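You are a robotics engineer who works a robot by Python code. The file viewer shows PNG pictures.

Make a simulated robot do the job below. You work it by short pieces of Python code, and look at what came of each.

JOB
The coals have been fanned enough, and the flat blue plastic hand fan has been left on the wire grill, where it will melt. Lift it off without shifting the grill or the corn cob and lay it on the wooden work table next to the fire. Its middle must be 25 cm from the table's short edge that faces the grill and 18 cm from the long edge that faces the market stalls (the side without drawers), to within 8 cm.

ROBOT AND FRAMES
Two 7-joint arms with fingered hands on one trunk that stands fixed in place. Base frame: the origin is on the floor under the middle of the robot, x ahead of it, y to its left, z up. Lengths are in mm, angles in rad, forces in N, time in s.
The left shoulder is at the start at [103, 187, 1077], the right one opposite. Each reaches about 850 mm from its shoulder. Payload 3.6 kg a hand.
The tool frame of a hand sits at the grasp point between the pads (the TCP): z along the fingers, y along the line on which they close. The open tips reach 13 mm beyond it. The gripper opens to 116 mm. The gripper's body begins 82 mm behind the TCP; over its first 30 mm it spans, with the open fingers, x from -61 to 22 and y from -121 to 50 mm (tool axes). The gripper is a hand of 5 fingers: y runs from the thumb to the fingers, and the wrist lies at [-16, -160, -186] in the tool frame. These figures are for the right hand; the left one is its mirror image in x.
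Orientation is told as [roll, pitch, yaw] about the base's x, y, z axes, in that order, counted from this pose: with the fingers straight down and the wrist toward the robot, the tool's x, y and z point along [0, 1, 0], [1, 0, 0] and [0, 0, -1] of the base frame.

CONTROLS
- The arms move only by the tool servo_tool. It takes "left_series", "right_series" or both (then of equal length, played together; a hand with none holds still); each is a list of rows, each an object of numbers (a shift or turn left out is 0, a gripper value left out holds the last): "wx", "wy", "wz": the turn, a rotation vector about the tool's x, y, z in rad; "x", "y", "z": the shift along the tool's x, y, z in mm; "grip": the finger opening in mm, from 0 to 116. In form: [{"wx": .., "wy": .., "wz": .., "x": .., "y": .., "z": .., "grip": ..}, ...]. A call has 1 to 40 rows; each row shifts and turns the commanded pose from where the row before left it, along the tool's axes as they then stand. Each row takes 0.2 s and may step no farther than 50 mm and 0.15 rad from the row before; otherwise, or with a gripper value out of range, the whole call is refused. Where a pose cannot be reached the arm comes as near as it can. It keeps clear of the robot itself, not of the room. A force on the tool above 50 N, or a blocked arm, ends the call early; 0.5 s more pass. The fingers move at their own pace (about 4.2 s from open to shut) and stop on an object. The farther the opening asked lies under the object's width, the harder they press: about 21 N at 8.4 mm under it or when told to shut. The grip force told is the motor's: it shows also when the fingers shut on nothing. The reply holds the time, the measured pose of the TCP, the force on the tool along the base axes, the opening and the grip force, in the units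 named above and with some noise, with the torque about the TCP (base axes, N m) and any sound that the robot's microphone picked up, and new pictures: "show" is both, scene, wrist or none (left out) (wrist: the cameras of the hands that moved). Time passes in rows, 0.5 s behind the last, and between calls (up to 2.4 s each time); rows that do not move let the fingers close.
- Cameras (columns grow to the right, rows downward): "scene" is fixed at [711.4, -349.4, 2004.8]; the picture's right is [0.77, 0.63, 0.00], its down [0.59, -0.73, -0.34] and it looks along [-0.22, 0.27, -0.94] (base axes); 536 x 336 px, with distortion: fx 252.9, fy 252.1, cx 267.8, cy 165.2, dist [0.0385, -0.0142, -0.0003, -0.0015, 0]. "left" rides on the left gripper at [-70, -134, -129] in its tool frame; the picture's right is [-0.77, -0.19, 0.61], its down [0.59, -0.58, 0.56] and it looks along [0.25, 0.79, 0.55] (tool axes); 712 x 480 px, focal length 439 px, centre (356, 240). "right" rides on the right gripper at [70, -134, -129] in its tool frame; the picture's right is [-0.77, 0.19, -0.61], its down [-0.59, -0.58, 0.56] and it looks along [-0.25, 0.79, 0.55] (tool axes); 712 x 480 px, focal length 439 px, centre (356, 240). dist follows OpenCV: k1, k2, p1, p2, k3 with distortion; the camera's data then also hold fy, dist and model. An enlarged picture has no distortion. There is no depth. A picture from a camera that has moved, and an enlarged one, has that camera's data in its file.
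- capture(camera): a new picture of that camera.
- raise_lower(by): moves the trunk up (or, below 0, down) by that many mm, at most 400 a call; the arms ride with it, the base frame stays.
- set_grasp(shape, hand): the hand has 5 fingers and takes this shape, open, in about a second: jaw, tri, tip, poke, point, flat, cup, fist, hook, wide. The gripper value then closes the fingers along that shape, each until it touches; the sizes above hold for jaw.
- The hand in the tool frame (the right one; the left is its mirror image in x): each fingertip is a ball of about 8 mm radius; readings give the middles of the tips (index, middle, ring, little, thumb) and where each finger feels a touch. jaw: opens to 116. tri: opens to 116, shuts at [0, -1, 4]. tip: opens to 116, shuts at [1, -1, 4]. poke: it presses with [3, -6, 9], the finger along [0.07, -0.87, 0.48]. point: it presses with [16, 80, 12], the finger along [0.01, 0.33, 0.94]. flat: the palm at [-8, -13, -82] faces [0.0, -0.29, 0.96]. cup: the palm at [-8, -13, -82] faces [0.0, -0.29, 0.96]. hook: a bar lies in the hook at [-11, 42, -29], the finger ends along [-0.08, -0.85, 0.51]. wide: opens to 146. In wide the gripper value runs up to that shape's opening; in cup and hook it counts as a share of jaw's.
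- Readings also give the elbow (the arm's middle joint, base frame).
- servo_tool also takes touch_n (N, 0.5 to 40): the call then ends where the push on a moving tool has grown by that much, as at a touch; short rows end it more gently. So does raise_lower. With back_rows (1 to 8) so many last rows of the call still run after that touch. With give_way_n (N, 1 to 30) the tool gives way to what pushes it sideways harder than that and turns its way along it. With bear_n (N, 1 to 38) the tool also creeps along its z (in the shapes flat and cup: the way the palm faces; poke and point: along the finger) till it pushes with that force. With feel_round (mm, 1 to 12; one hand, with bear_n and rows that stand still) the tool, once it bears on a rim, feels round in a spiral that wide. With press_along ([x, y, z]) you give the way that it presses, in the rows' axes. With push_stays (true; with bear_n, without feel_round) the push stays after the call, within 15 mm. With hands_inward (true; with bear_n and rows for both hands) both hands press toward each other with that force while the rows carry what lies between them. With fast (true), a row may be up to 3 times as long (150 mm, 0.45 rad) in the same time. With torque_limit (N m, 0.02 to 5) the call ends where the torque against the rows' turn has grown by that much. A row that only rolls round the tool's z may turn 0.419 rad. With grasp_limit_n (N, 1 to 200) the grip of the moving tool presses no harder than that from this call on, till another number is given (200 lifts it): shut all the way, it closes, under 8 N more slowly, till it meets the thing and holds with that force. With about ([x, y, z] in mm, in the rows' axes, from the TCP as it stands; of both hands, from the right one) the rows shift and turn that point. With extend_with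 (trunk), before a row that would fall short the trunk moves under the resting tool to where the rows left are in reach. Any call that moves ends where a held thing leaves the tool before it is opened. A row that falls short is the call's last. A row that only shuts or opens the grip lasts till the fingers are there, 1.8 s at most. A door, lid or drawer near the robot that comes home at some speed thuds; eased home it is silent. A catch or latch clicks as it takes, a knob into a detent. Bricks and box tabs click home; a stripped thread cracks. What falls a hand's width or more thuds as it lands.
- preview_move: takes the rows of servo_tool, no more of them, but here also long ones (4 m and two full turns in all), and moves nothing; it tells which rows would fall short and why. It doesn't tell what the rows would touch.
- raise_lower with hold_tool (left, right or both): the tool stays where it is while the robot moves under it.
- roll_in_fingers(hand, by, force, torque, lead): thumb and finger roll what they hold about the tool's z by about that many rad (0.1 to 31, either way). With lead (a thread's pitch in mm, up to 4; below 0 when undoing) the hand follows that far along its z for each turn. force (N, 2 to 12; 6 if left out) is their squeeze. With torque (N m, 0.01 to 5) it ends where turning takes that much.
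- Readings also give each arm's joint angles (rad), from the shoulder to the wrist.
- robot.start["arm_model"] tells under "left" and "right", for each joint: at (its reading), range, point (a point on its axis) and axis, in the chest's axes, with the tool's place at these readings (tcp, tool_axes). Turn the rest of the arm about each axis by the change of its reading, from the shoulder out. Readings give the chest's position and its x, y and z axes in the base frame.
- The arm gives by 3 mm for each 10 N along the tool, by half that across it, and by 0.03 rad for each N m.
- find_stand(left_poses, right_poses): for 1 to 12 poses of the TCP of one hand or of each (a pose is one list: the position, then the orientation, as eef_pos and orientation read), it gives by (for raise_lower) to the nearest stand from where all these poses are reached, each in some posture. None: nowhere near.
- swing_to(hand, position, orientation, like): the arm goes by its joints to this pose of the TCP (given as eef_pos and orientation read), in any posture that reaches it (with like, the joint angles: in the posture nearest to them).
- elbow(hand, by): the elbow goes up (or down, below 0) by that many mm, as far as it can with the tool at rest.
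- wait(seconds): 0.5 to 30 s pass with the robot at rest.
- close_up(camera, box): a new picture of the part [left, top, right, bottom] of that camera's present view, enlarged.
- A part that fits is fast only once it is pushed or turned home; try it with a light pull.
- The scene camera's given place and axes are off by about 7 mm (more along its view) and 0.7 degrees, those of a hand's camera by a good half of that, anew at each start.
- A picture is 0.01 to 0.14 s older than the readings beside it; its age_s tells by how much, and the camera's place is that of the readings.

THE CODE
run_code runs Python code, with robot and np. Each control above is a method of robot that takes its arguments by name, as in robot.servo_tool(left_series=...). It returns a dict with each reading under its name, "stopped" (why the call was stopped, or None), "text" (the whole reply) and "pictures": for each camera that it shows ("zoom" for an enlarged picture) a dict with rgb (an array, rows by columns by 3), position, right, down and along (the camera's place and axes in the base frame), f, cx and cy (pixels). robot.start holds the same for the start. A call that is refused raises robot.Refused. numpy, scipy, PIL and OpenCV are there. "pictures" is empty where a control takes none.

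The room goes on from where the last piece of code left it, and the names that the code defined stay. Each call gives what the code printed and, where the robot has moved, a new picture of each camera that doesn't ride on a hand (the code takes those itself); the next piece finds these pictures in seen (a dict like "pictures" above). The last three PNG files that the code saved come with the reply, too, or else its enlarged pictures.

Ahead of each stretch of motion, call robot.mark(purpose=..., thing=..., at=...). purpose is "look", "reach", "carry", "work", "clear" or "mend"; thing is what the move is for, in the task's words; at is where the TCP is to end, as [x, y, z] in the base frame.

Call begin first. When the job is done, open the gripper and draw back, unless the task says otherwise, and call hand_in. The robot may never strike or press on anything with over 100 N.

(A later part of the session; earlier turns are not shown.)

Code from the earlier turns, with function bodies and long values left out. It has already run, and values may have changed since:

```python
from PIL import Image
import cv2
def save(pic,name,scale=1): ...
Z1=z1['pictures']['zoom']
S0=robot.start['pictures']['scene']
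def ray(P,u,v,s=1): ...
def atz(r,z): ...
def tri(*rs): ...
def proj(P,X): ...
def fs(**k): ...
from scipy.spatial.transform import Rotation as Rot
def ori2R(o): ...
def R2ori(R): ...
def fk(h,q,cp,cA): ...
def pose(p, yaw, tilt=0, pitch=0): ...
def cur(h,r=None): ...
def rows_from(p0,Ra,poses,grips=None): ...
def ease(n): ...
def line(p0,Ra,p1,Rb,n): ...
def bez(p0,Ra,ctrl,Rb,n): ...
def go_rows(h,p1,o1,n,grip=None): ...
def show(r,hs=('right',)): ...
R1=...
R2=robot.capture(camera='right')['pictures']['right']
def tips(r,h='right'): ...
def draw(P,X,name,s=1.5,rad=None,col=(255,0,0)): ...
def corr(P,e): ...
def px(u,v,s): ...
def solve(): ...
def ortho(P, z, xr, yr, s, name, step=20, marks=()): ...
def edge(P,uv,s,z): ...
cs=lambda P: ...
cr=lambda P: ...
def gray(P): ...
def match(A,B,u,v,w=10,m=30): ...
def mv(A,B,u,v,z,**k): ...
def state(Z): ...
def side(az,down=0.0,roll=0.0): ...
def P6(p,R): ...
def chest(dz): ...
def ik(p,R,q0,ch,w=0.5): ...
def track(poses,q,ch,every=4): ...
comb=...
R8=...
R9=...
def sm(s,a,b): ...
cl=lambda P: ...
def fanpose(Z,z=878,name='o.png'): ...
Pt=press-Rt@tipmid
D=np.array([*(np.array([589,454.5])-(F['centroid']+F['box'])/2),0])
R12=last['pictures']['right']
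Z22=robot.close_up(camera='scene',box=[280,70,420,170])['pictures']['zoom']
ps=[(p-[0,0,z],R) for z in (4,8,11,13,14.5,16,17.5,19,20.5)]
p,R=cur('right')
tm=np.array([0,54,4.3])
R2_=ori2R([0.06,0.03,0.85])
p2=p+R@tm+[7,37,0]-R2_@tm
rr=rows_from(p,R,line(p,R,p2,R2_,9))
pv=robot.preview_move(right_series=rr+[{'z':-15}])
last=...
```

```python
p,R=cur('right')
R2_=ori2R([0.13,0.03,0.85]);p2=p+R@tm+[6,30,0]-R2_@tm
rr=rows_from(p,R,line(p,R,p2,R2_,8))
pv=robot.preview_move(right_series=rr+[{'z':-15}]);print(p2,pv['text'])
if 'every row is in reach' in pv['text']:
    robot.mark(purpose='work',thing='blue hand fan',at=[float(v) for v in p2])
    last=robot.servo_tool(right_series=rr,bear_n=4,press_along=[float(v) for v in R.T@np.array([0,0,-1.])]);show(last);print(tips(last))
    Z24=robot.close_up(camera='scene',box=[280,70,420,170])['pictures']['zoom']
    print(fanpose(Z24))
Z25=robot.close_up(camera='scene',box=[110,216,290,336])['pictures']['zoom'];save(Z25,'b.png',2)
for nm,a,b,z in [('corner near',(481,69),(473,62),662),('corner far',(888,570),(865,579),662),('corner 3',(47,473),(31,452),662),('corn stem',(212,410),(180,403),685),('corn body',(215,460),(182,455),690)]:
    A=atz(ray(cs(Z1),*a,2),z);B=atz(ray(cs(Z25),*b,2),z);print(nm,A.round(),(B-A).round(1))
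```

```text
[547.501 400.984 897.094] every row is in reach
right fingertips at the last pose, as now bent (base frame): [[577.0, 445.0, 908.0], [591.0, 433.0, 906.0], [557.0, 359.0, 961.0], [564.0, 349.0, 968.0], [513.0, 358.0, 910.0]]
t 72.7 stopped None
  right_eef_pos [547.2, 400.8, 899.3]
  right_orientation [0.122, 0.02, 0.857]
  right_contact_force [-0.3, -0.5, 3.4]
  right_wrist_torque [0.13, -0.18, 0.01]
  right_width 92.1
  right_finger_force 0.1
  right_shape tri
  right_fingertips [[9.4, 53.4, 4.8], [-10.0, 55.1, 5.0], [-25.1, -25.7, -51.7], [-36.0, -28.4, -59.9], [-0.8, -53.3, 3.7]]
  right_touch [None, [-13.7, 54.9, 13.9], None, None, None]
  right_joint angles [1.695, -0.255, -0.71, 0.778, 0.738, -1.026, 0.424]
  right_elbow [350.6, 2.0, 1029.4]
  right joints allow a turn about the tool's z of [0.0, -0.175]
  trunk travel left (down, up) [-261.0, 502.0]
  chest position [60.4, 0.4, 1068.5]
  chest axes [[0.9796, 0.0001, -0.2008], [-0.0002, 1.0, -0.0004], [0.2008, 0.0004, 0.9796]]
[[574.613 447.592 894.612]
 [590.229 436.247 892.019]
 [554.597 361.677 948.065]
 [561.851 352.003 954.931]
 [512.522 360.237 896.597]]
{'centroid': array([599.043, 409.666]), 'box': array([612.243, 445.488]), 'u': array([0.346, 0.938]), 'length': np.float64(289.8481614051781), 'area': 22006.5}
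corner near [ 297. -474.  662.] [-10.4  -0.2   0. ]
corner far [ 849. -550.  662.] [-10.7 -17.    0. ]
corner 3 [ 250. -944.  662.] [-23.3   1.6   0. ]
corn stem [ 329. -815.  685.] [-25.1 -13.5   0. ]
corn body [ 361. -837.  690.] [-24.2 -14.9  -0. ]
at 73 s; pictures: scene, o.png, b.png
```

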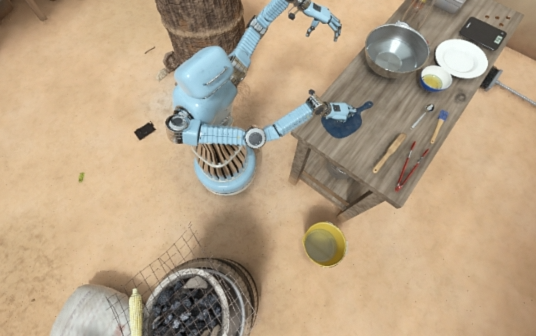

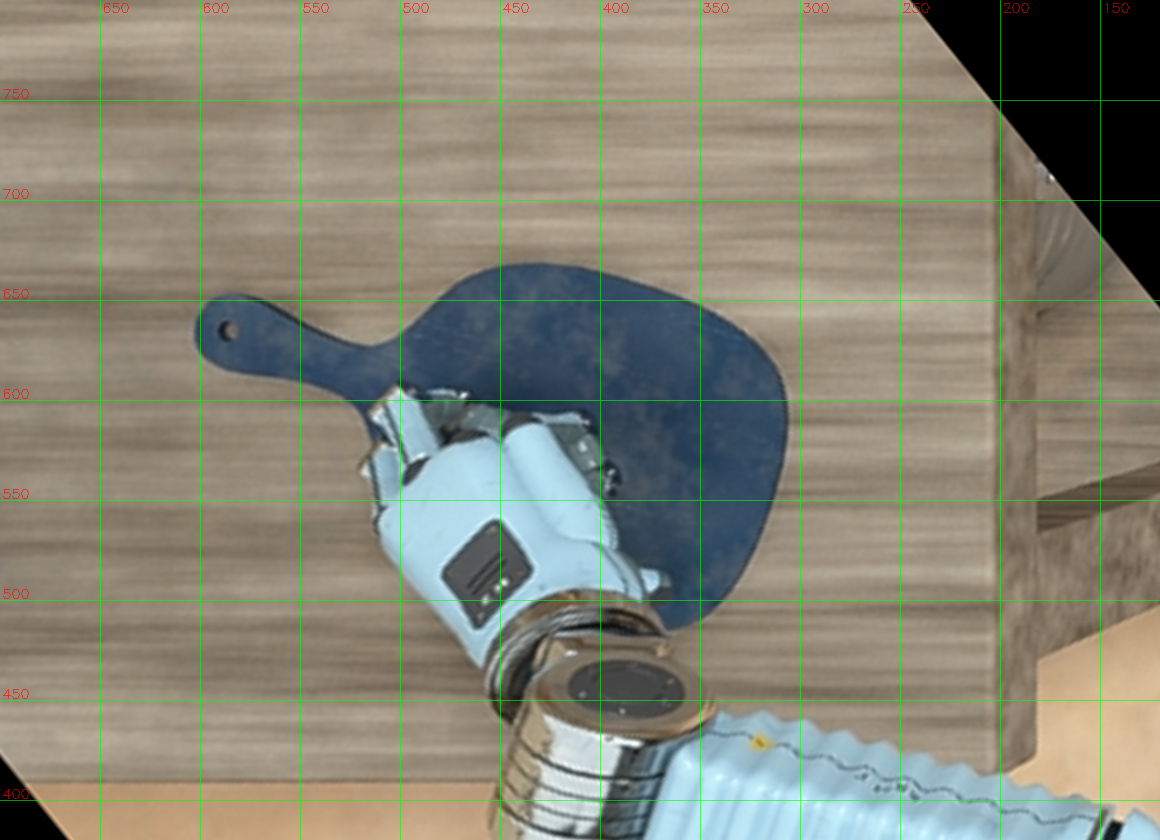

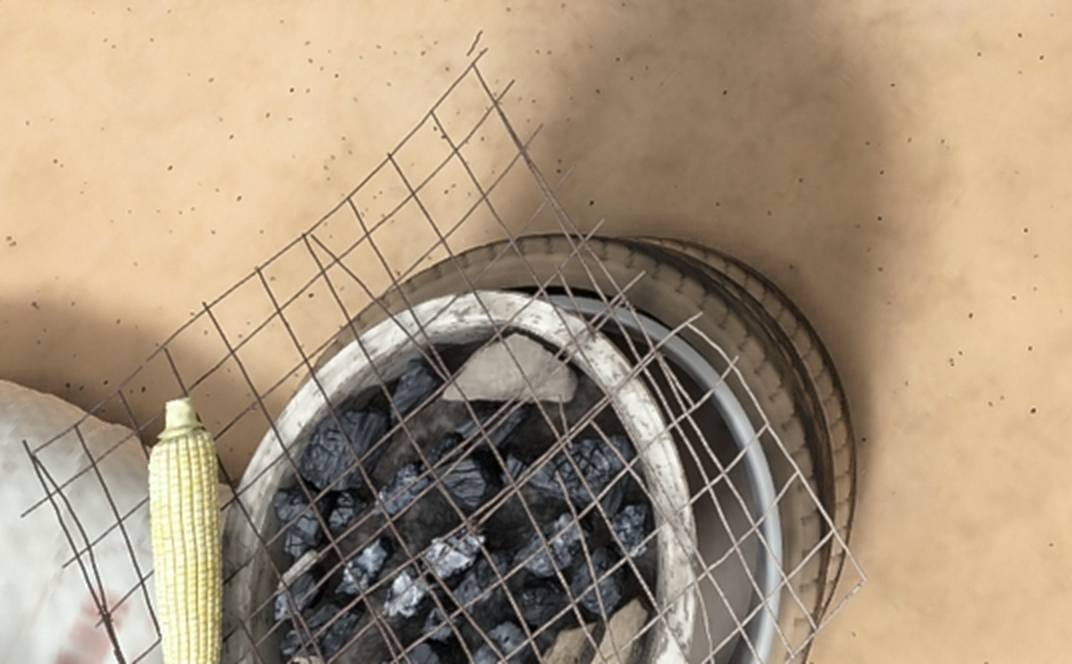

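```python
ra=ortho(cs(Z1),660,(180,560),(-1020,-600),2.5,'a.png',step=20)
rb=ortho(cs(Z25),660,(180,560),(-1020,-600),2.5,'b.png',step=20)
print('corn tip before',tri(ray(cr(R1),598,688,1.5),ray(cr(R2),801,567,1.5)))
print('husk',tri(ray(cr(R8),50,632,1.5),ray(cr(R9),128,578,1.5)))
for u in [(215,450),(218,520),(220,600),(222,635)]: print(mv(Z1,Z25,*u,685,w=14))
def cornmask(Z):
    a=Z['rgb'].astype(int);m=((a[...,1]>a[...,0]-14)&(a[...,1]-a[...,2]>35)&(a[...,1]>130)).astype(np.uint8)
    m=cv2.morphologyEx(cv2.morphologyEx(m,cv2.MORPH_CLOSE,np.ones((5,5))),cv2.MORPH_OPEN,np.ones((5,5)));m[:190]=0;m[:,150:]=0
    return [(v,np.nonzero(m[v])[0].mean().round(1)) for v in (240,270,300,328)],np.nonzero(m.any(1))[0].min()
print(cornmask(Z1),cornmask(Z25))
for yaw in (-0.9,-1.2,-1.5):
    Rn=ori2R([0,0,yaw])
    print(yaw,[(y,fs(right_poses=[P6(np.array([x,y,648])-Rn@[16,80,12],Rn) for x in (225,275)])) for y in (-800,-850,-890)])
```

```text
corn tip before (array([ 511.803, -954.443,  696.083]), [1.0, 1.0])
husk (array([ 369.098, -302.827,  822.909]), [30.4, 30.4])
((-36, -8, 0.89), array([ 354., -834.,  685.]), array([-28.1, -15. ,   0. ]))
((-37, -9, 0.91), array([ 395., -867.,  685.]), array([-28.8, -14.9,   0. ]))
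((-36, -10, 0.92), array([ 440., -904.,  685.]), array([-28.1, -13.7,   0. ]))
((-27, -21, 0.91), array([ 460., -919.,  685.]), array([-28.1,  -4. ,   0. ]))
([(240, np.float64(107.5)), (270, np.float64(108.0)), (300, np.float64(112.5)), (328, np.float64(113.0))], np.int64(206)) ([(240, np.float64(95.0)), (270, np.float64(92.5)), (300, np.float64(95.0)), (328, np.float64(96.0))], np.int64(200))
-0.9 [(-800, 'by: -100.0'), (-850, 'by: -200.0'), (-890, 'by: -200.0')]
-1.2 [(-800, 'by: 0.0'), (-850, 'by: -100.0'), (-890, 'by: -200.0')]
-1.5 [(-800, 'by: 0.0'), (-850, 'by: -100.0'), (-890, 'by: -200.0')]
at 73 s; pictures: scene, a.png, b.png
```

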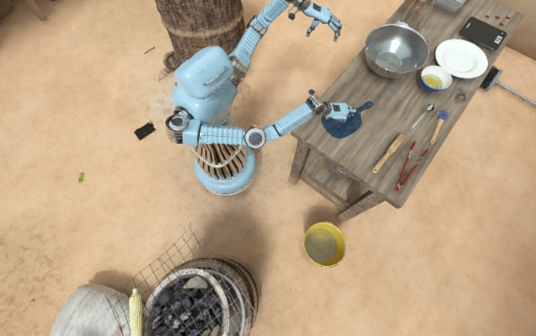

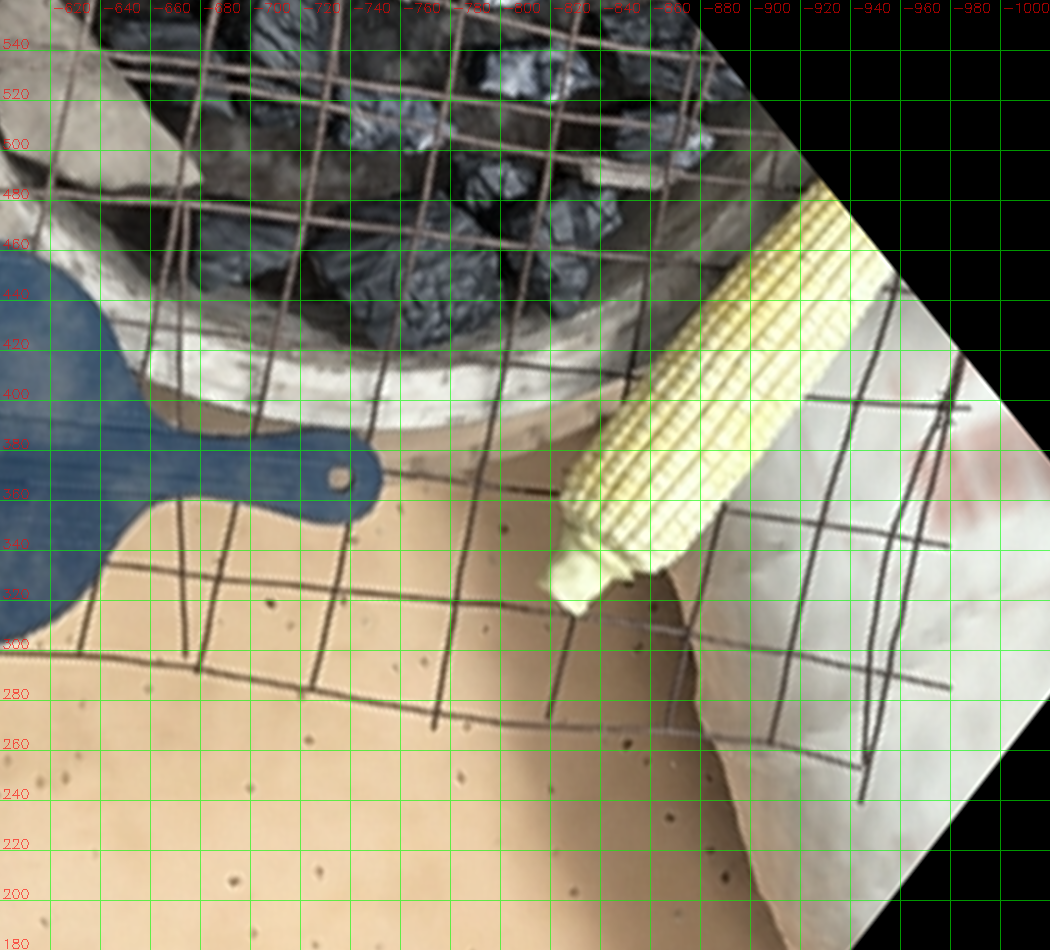

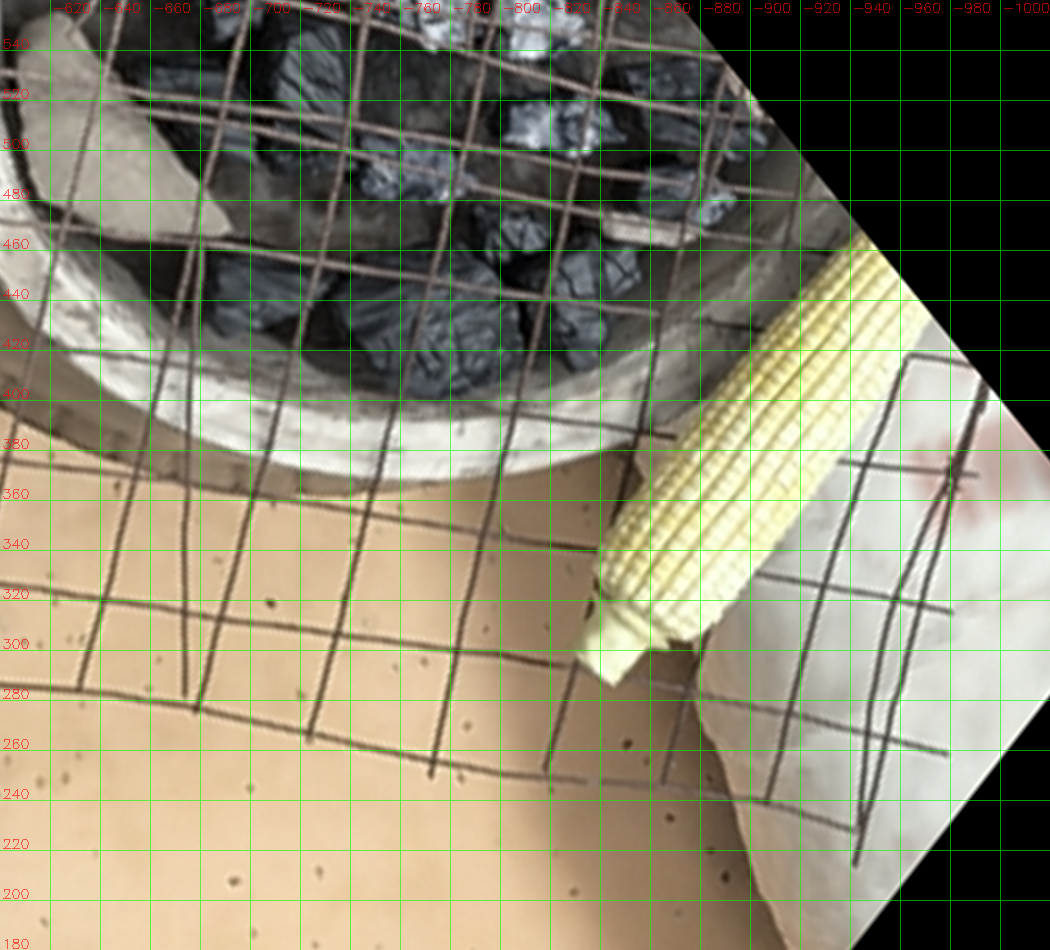

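```python
p,R=cur('right')
Rn=ori2R([0,0,-1.2]);tipP=np.array([16,80,12.])
Pn=np.array([215,-886,648])-Rn@tipP;print(Pn)
Pc=np.array([p,p+[-10,-25,170],[660,-100,1040],[480,-620,1000],Pn+[0,0,270]]);n=40
w=Rot.from_matrix(R.T@Rn).as_rotvec()
tt=np.arange(1,n+1)/n;v=np.clip(np.minimum(tt/0.2,(1.03-tt)/0.25),0,1);sp=np.cumsum(v)/v.sum()
poses=[(sum(comb(4,k)*s**k*(1-s)**(4-k)*Pc[k] for k in range(5)),R@Rot.from_rotvec(w*s**1.6).as_matrix()) for s in sp]
rr=rows_from(p,R,poses)
print(max(np.linalg.norm([r['x'],r['y'],r['z']]) for r in rr),max(np.linalg.norm([r['wx'],r['wy'],r['wz']]) for r in rr))
print(np.array([a for a,B in poses[:14]]).round())
pv=robot.preview_move(right_series=rr);print(pv['text'])
if 'every row is in reach' in pv['text']:
    robot.mark(purpose='mend',thing='wire grill',at=[float(v) for v in Pn])
    last=robot.servo_tool(right_series=rr);show(last)
    if last['stopped'] is None:
        last=robot.set_grasp(shape='point',hand='right');show(last)
    R14=robot.capture(camera='right')['pictures']['right'];save(R14,'a.png',1.5)
    Z26=robot.close_up(camera='scene',box=[280,70,420,170])['pictures']['zoom'];print(fanpose(Z26,881))
```

```text
[ 171.099 -817.235  660.   ]
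52.646271377832576 0.09209951159974603
[[ 547.  400.  902.]
 [ 547.  399.  907.]
 [ 547.  397.  915.]
 [ 547.  393.  924.]
 [ 547.  386.  935.]
 [ 548.  376.  947.]
 [ 550.  360.  960.]
 [ 553.  338.  973.]
 [ 555.  313.  984.]
 [ 558.  284.  994.]
 [ 561.  251. 1002.]
 [ 563.  215. 1008.]
 [ 565.  177. 1014.]
 [ 565.  136. 1018.]]
every row is in reach
right fingertips at the last pose, as now bent (base frame): [[193.0, -863.0, 931.0], [176.0, -871.0, 931.0], [132.0, -801.0, 988.0], [121.0, -802.0, 996.0], [146.0, -766.0, 932.0]]
Traceback (most recent call last):
  File "code39", line 15, in <module>
    last=robot.servo_tool(right_series=rr);show(last)
Refused: row 20 steps farther than a row can; nothing moved
at 73 s; pictures: scene
```

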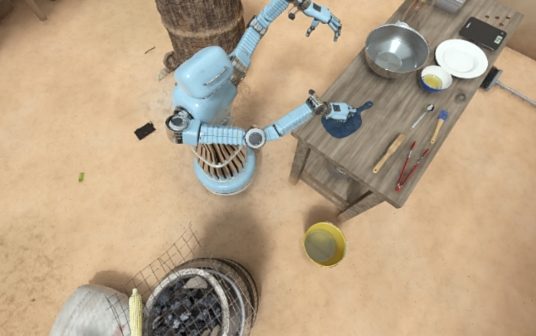

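```python
B4=lambda s:sum(comb(4,k)*s**k*(1-s)**(4-k)*Pc[k] for k in range(5))
ss=np.linspace(0,1,400);arc=np.r_[0,np.cumsum(np.linalg.norm(np.diff([B4(s) for s in ss],axis=0),axis=1))]
sq=np.interp(sp*arc[-1],arc,ss)
poses=[(B4(s),R@Rot.from_rotvec(w*s**1.6).as_matrix()) for s in sq]
rr=rows_from(p,R,poses)
print(max(np.linalg.norm([r['x'],r['y'],r['z']]) for r in rr))
pv=robot.preview_move(right_series=rr);print(pv['text'])
if 'every row is in reach' in pv['text']:
    robot.mark(purpose='mend',thing='wire grill',at=[float(v) for v in Pn])
    last=robot.servo_tool(right_series=rr)
    if last['stopped'] is None:
        last=robot.set_grasp(shape='point',hand='right')
    show(last);print(tips(last))
    R14=robot.capture(camera='right')['pictures']['right'];save(R14,'a.png',1.5)
    Z26=robot.close_up(camera='scene',box=[280,70,420,170])['pictures']['zoom'];print(fanpose(Z26,881))
```

```text
43.130214565640316
every row is in reach
right fingertips at the last pose, as now bent (base frame): [[192.0, -863.0, 931.0], [175.0, -871.0, 931.0], [132.0, -801.0, 988.0], [121.0, -802.0, 997.0], [146.0, -766.0, 932.0]]
t 82.9 stopped None
  right_eef_pos [164.8, -815.4, 936.7]
  right_orientation [-0.007, 0.004, -1.205]
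  right_contact_force [-0.3, 0.3, -0.4]
  right_wrist_torque [-0.01, 0.0, -0.02]
  right_width 0.0
  right_finger_force 0.0
  right_shape point
  right_fingertips [[15.7, 78.2, 2.6], [-9.9, -27.6, -50.8], [-24.4, -30.3, -57.9], [-38.3, -31.4, -56.3], [20.1, 31.5, -37.9]]
  right_joint angles [-0.325, 1.011, 1.459, 1.471, 0.674, -1.461, 0.168]
  right_elbow [-18.8, -469.5, 952.4]
  trunk travel left (down, up) [-261.0, 502.0]
  chest position [60.7, 0.0, 1068.0]
  chest axes [[0.9795, 0.0, -0.2015], [0.0, 1.0, 0.0], [0.2015, 0.0, 0.9795]]
[[ 207.411 -882.806  933.677]
 [ 146.088 -793.23   987.678]
 [ 131.638 -795.904  994.89 ]
 [ 118.252 -799.847  993.392]
 [ 195.139 -837.672  974.332]]
{'centroid': array([581.249, 419.462]), 'box': array([591.65 , 451.659]), 'u': array([0.307, 0.952]), 'length': np.float64(290.11210350359806), 'area': 32423.5}
at 83 s; pictures: scene, a.png, o.png
```

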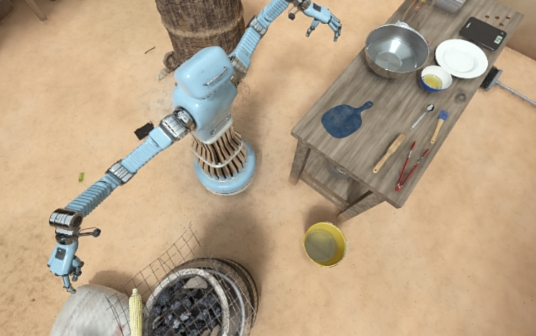

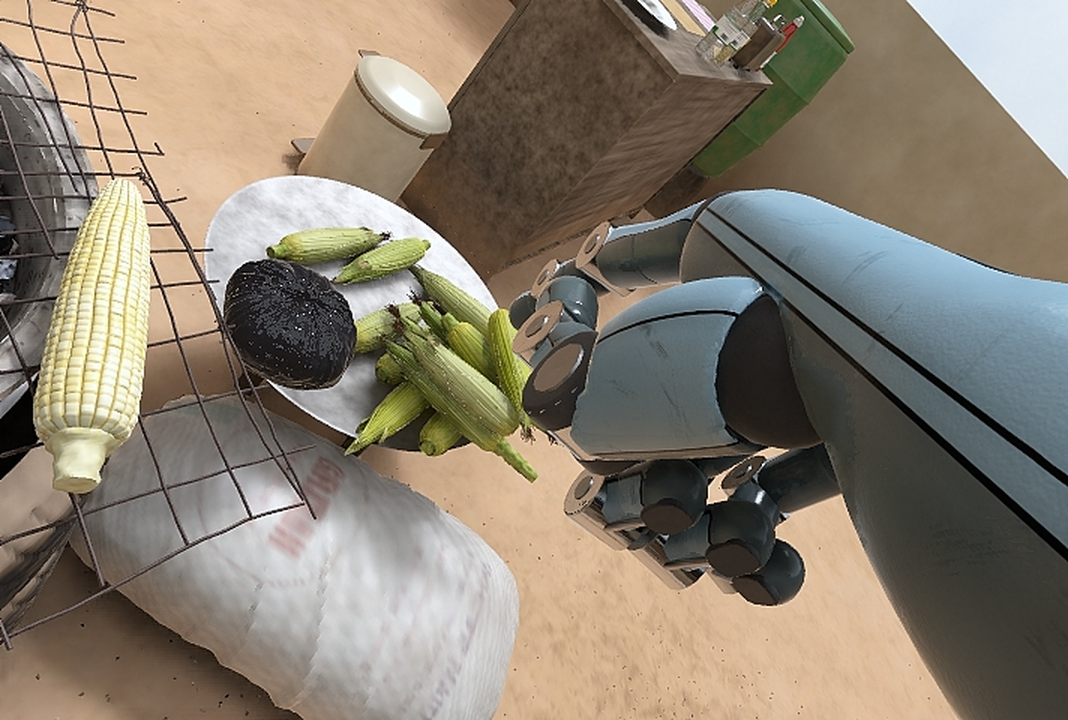

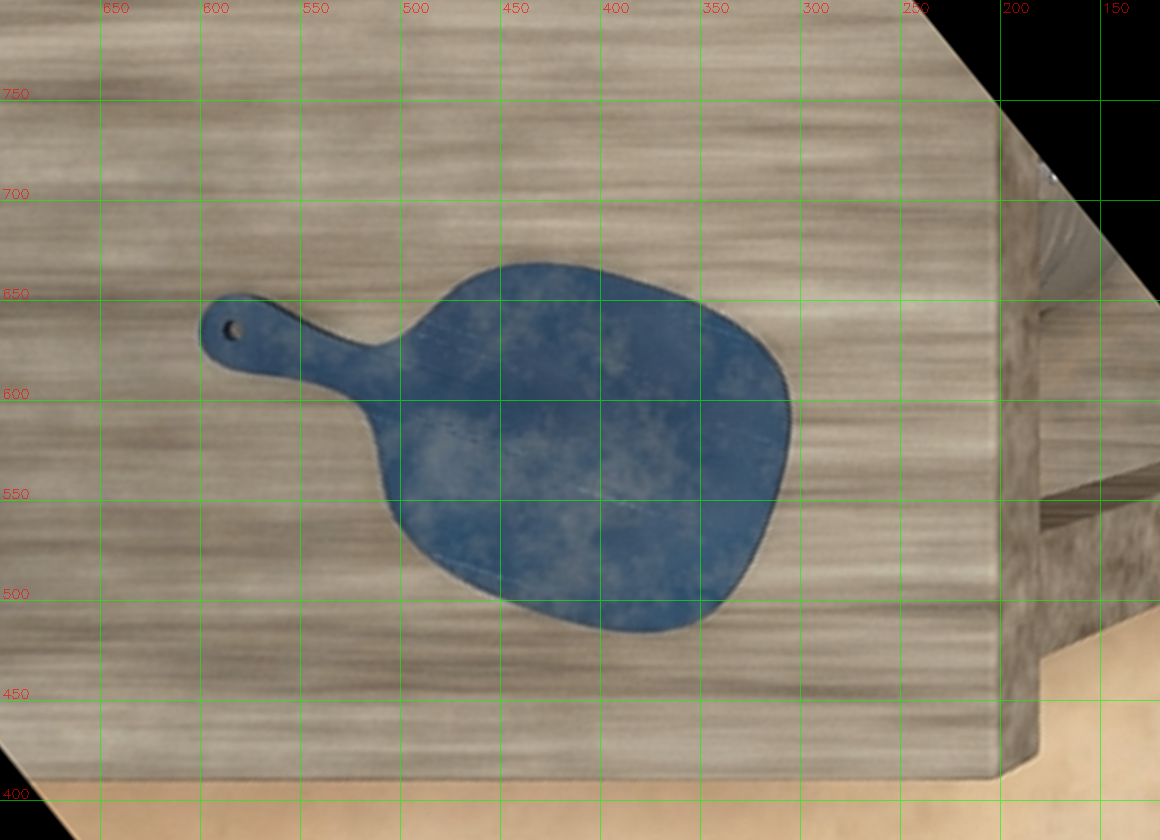

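```python
print('end',tri(ray(cs(Z25),24,441,2),ray(cr(R14),315,518,1.5)))
print('j906',tri(ray(cs(Z25),77,426,2),ray(cr(R14),187,546,1.5)))
print('j866',tri(ray(cs(Z25),120,391,2),ray(cr(R14),104,588,1.5)))
print('sack',tri(ray(cs(Z25),98,605,2),ray(cr(R14),285,540,1.5)))
robot.mark(purpose='mend',thing='wire grill',at=[float(v) for v in Pn])
last=robot.raise_lower(by=-220);show(last);print(tips(last),last['left_eef_pos'])
R15=robot.capture(camera='right')['pictures']['right'];draw(cr(R15),tips(last)[[0]],'a.png',rad=8)
Z27=robot.close_up(camera='scene',box=[70,250,190,336])['pictures']['zoom'];draw(cs(Z27),tips(last)[[0]],'b.png',2,rad=8)
```

```text
end (array([ 216.586, -939.515,  664.295]), [0.1, 0.1])
j906 (array([ 246.863, -884.332,  662.125]), [18.9, 18.9])
j866 (array([ 253.349, -837.905,  668.385]), [21.8, 21.8])
sack (array([  254.49 , -1168.141,   250.141]), [3.3, 3.3])
t 86.2 stopped None
  right_eef_pos [164.6, -816.2, 717.1]
  right_orientation [-0.007, 0.004, -1.205]
  right_contact_force [-0.1, -0.1, -1.1]
  right_wrist_torque [-0.01, 0.01, 0.01]
  right_width 108.1
  right_finger_force 0.1
  right_shape point
  right_fingertips [[15.0, 77.3, 3.6], [-10.0, -26.8, -54.2], [-25.0, -30.8, -60.6], [-37.9, -32.0, -65.8], [17.5, 29.2, -37.1]]
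  right_joint angles [-0.367, 0.876, 1.691, 1.449, 0.911, -1.36, 0.096]
  right_elbow [1.6, -444.4, 751.0]
  trunk travel left (down, up) [-41.0, 722.0]
  chest position [150.0, -0.6, 847.8]
  chest axes [[0.8673, 0.0001, -0.4977], [0.0, 1.0, 0.0001], [0.4977, -0.0001, 0.8673]]
[[ 206.228 -883.015  713.086]
 [ 146.108 -794.817  771.475]
 [ 130.721 -796.455  777.996]
 [ 118.287 -799.956  783.291]
 [ 191.682 -837.254  753.959]] [269.9, 599.8, 862.9]
at 86 s; pictures: scene, a.png, b.png
```

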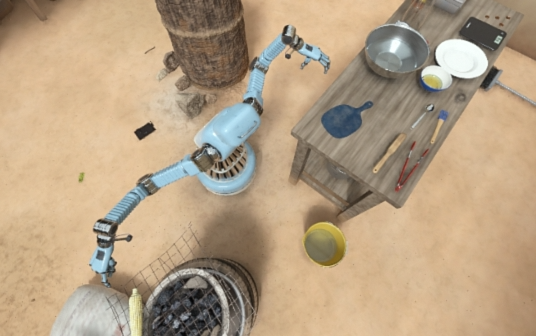

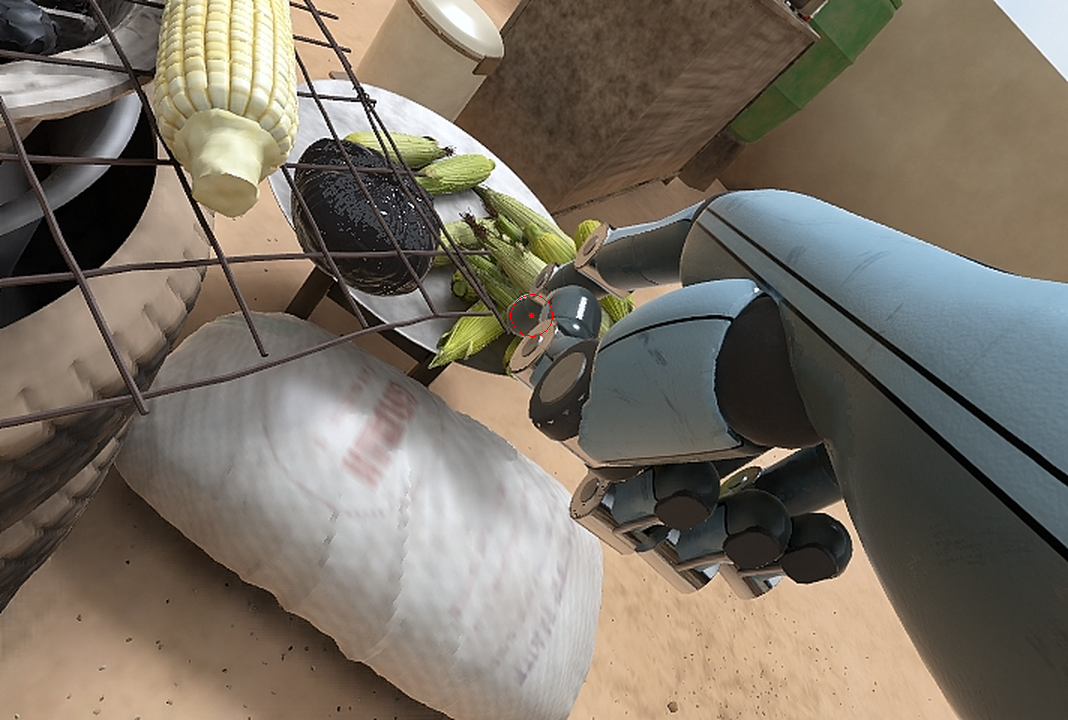

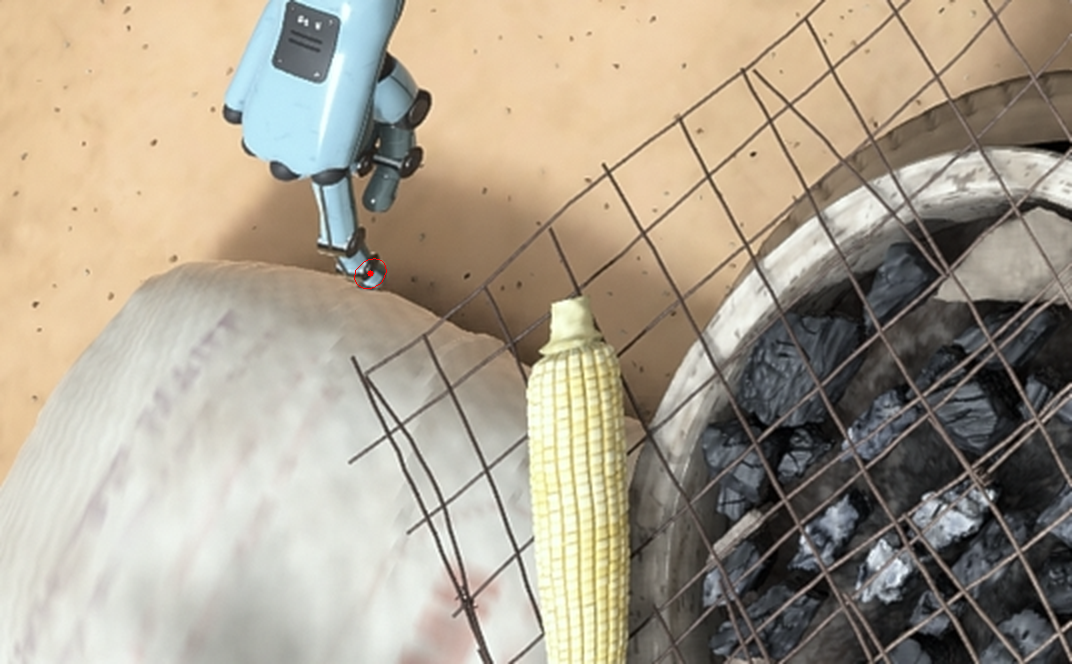

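```python
a,e1=tri(ray(cs(Z27),425,336,2),ray(cr(R15),437,316,1.5));b,e2=tri(ray(cs(Z27),485,286,2),ray(cr(R15),368,330,1.5));print(a,e1,b,e2)
Wm=(a+b)/2
p,R=cur('right');tp=np.array([15.5,77.8,3.1])
c0=Wm+[-9.5,-1,-5]     # tip centre at first touch
pre=c0+[-9,-2,0]-R@tp; end=c0+[26,6,0]-R@tp
ra=rows_from(p,R,bez(p,R,[pre+[-3,0,10],pre],R,9));rb=rows_from(pre,R,line(pre,R,end,R,12))
pv=robot.preview_move(right_series=ra+rb);print(pre,end,pv['text'])
if 'every row is in reach' in pv['text'] and max(e1+e2)<3 and 654<Wm[2]<668:
    robot.mark(purpose='mend',thing='wire grill',at=[float(v) for v in end])
    last=robot.servo_tool(right_series=ra);print(last['stopped'],tips(last)[0],last.get('right_touch'))
    if last['stopped'] is None and 'right_touch' not in last:
        last=robot.servo_tool(right_series=rb,touch_n=8,show='wrist');show(last);print(tips(last)[0])
        R16=last['pictures']['right'];save(R16,'a.png',1.5)
        p,R=cur('right')
        last=robot.servo_tool(right_series=rows_from(p,R,line(p,R,p+[-9,0,0],R,3)));print(tips(last)[0],last.get('right_touch'))
    Z28=robot.close_up(camera='scene',box=[110,216,290,336])['pictures']['zoom'];save(Z28,'b.png',2)
    Image.fromarray(np.dstack([gray(Z1),gray(Z28),gray(Z28)])).resize((1072,664),Image.LANCZOS).save('c.png')
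    for u in [(215,450),(218,520),(220,600)]: print('corn',mv(Z1,Z28,*u,685,w=14))
    state(robot.close_up(camera='scene',box=[185,270,275,336])['pictures']['zoom'])
```

```text
[ 239.641 -906.304  659.653] [0.2, 0.2] [ 246.656 -864.667  660.019] [0.2, 0.2]
[ 182.371 -821.382  658.356] [ 217.371 -813.382  658.356] every row is in reach
right fingertips at the last pose, as now bent (base frame): [[260.0, -880.0, 652.0], [199.0, -792.0, 711.0], [184.0, -794.0, 717.0], [171.0, -797.0, 723.0], [245.0, -834.0, 693.0]]
None [ 223.481 -888.079  653.626] None
t 91.2 stopped None
  right_eef_pos [217.5, -814.5, 655.5]
  right_orientation [-0.013, 0.006, -1.217]
  right_contact_force [-4.1, -1.1, -0.5]
  right_wrist_torque [0.05, 0.02, -0.31]
  right_width 0.0
  right_finger_force 0.0
  right_shape point
  right_fingertips [[15.0, 77.3, 3.6], [-10.0, -26.8, -54.2], [-25.0, -30.8, -60.6], [-37.9, -32.0, -65.8], [17.5, 29.2, -37.1]]
  right_touch [[23.2, 77.5, -5.4], None, None, None, None]
  right_joint angles [-0.237, 0.843, 1.506, 1.506, 0.778, -1.285, 0.208]
  right_elbow [24.4, -441.1, 715.7]
  right joints allow a turn about the tool's z of [1.571, -0.873]
  trunk travel left (down, up) [-41.0, 722.0]
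  chest position [149.7, -0.6, 847.7]
  chest axes [[0.8675, 0.0005, -0.4975], [-0.0004, 1.0, 0.0002], [0.4975, 0.0, 0.8675]]
[ 258.299 -881.809  651.242]
[ 251.053 -880.555  651.74 ] None
corn ((-20, 9, 0.9), array([ 354., -834.,  685.]), array([ -7.8, -15. ,   0. ]))
corn ((-10, -5, 0.86), array([ 395., -867.,  685.]), array([-9.2, -2.8,  0. ]))
corn ((-5, 6, 0.87), array([ 440., -904.,  685.]), array([ 0.1, -5.4,  0. ]))
coal ((-49, -12, 0.72), array([ 571., -774.,  620.]), array([-21.4, -11. ,   0. ]))
stone2 ((-56, -4, 0.98), array([ 726., -692.,  640.]), array([-20.9, -15. ,   0. ]))
gc ((-5, 18, 0.88), array([ 848., -549.,  662.]), array([ 2.7, -6.9,  0. ]))
tire ((-9, 1, 0.99), array([ 795., -606.,  380.]), array([-3.6, -3.5,  0. ]))
at 93 s; pictures: scene, a.png, b.png, c.png
```

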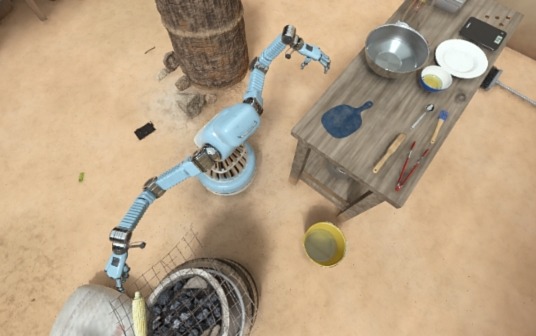

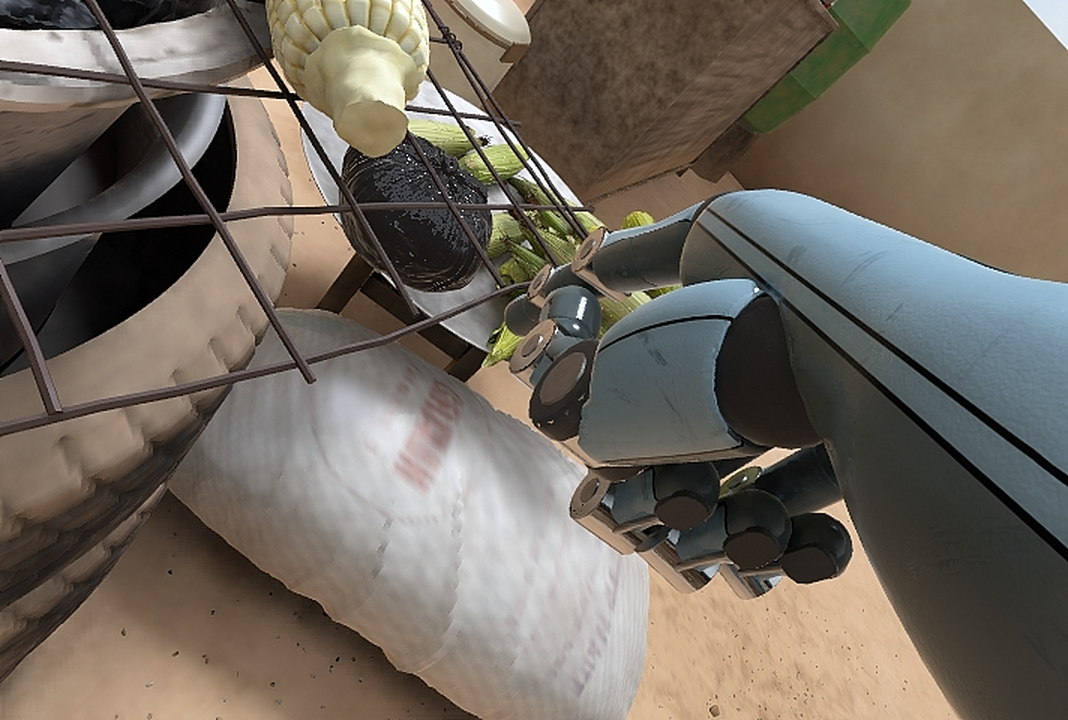

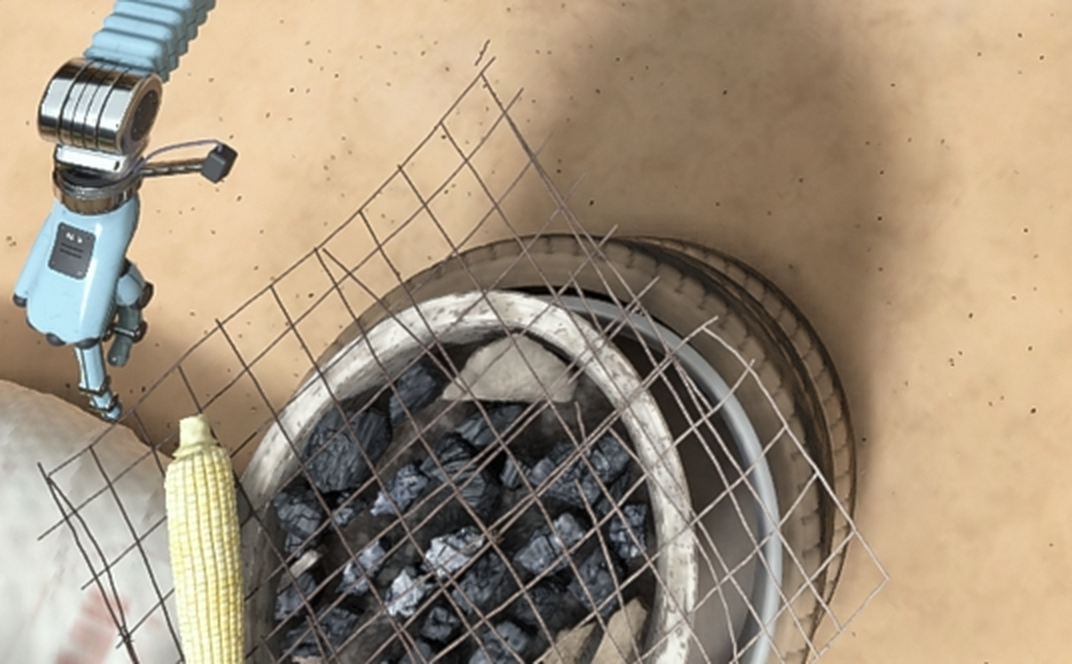

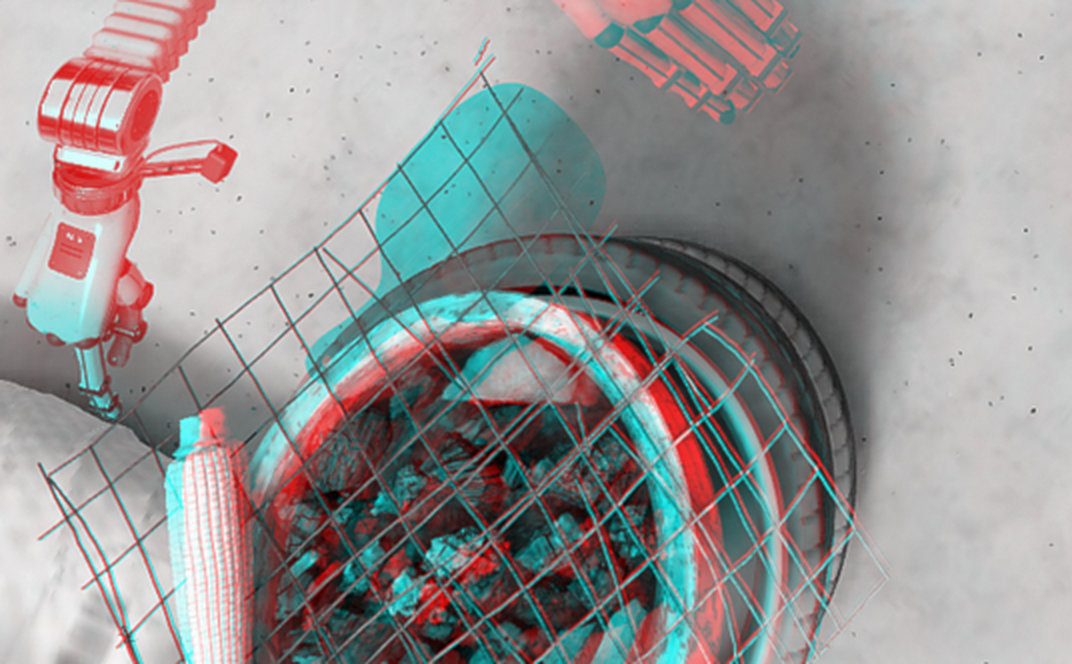

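```python
p,R=cur('right');Pe=p+[-10,130,130]
rr=rows_from(p,R,bez(p,R,[p+[-25,0,90],Pe],ori2R([0,0,-1.0]),10))
pv=robot.preview_move(right_series=rr);print(pv['text'])
if 'every row is in reach' in pv['text']:
    robot.mark(purpose='clear',thing='wire grill',at=[float(v) for v in Pe+[0,0,220]])
    last=robot.servo_tool(right_series=rr);print(last['stopped'])
    last=robot.raise_lower(by=220);print(last['stopped'])
    last=robot.set_grasp(shape='jaw',hand='right')
    last=robot.wait(seconds=2);show(last,('right','left'))
Z29=robot.close_up(camera='scene',box=[110,216,290,336])['pictures']['zoom'];save(Z29,'b.png',2)
print('corn since nudge',[match(Z28,Z29,*u,w=14) for u in [(198,450),(205,600)]],'from start',mv(Z1,Z29,215,450,685,w=14))
state(robot.close_up(camera='scene',box=[185,270,275,336])['pictures']['zoom'])
Z30=robot.close_up(camera='scene',box=[280,70,420,170])['pictures']['zoom'];F=fanpose(Z30,881)
print('from long edge, short edge: box',F['box']-[410.5,202.5],'centroid',F['centroid']-[410.5,202.5])
S9=robot.capture(camera='scene')['pictures']['scene']
Image.fromarray(np.dstack([gray(S0),gray(S9),gray(S9)])).resize((1340,840),Image.LANCZOS).save('c.png')
```

```text
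every row is in reach
right fingertips at the last pose, as now bent (base frame): [[254.0, -741.0, 783.0], [175.0, -666.0, 840.0], [161.0, -671.0, 846.0], [149.0, -677.0, 852.0], [229.0, -698.0, 823.0]]
None
None
t 101.2 stopped None
  right_eef_pos [198.8, -682.2, 1005.5]
  right_orientation [-0.002, -0.005, -1.004]
  right_contact_force [-0.1, 0.1, 0.4]
  right_mean force [0.13, 0.18, 0.17]
  right_wrist_torque [0.0, -0.02, -0.03]
  right_width 115.9
  right_finger_force 0.0
  right_shape jaw
  right_fingertips [[9.5, 66.6, 5.1], [-10.4, 64.6, 5.3], [-28.0, 65.8, 0.2], [-44.1, 66.1, -20.6], [0.2, -65.9, 3.8]]
  right_joint angles [-0.6, 0.981, 1.585, 1.948, 1.021, -1.637, 0.415]
  right_elbow [-76.7, -455.2, 984.8]
  left_eef_pos [270.9, 599.8, 1081.5]
  left_orientation [0.003, -0.008, 0.504]
  left_contact_force [-0.2, 0.1, 1.1]
  left_mean force [-0.15, 0.19, -0.06]
  left_wrist_torque [0.02, 0.0, 0.01]
  left_width 116.0
  left_finger_force 0.1
  left_shape jaw
  left_fingertips [[-9.0, 66.4, 4.8], [10.0, 65.5, 5.1], [28.6, 66.1, 0.1], [44.2, 65.9, -19.1], [0.8, -67.0, 4.1]]
  left_joint angles [-0.609, 1.19, 1.71, 1.885, 1.414, -1.679, 0.209]
  left_elbow [-41.5, 482.4, 1037.6]
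  trunk travel left (down, up) [-261.0, 502.0]
  chest position [60.3, 0.4, 1067.5]
  chest axes [[0.9795, 0.0, -0.2014], [0.0, 1.0, 0.0], [0.2014, 0.0, 0.9795]]
corn since nudge [(0, 0, 1.0), (0, 0, 1.0)] from start ((-21, 9, 0.91), array([ 354., -834.,  685.]), array([ -8.5, -15.6,   0. ]))
coal ((-49, -12, 0.73), array([ 571., -774.,  620.]), array([-21.4, -11. ,   0. ]))
stone2 ((-56, -4, 0.98), array([ 726., -692.,  640.]), array([-20.9, -15. ,   0. ]))
gc ((-5, 18, 0.89), array([ 848., -549.,  662.]), array([ 2.7, -6.9,  0. ]))
tire ((-9, 1, 0.99), array([ 795., -606.,  380.]), array([-3.6, -3.5,  0. ]))
from long edge, short edge: box [181.474 250.218] centroid [170.804 217.146]
at 101 s; pictures: scene, b.png, o.png, c.png
```

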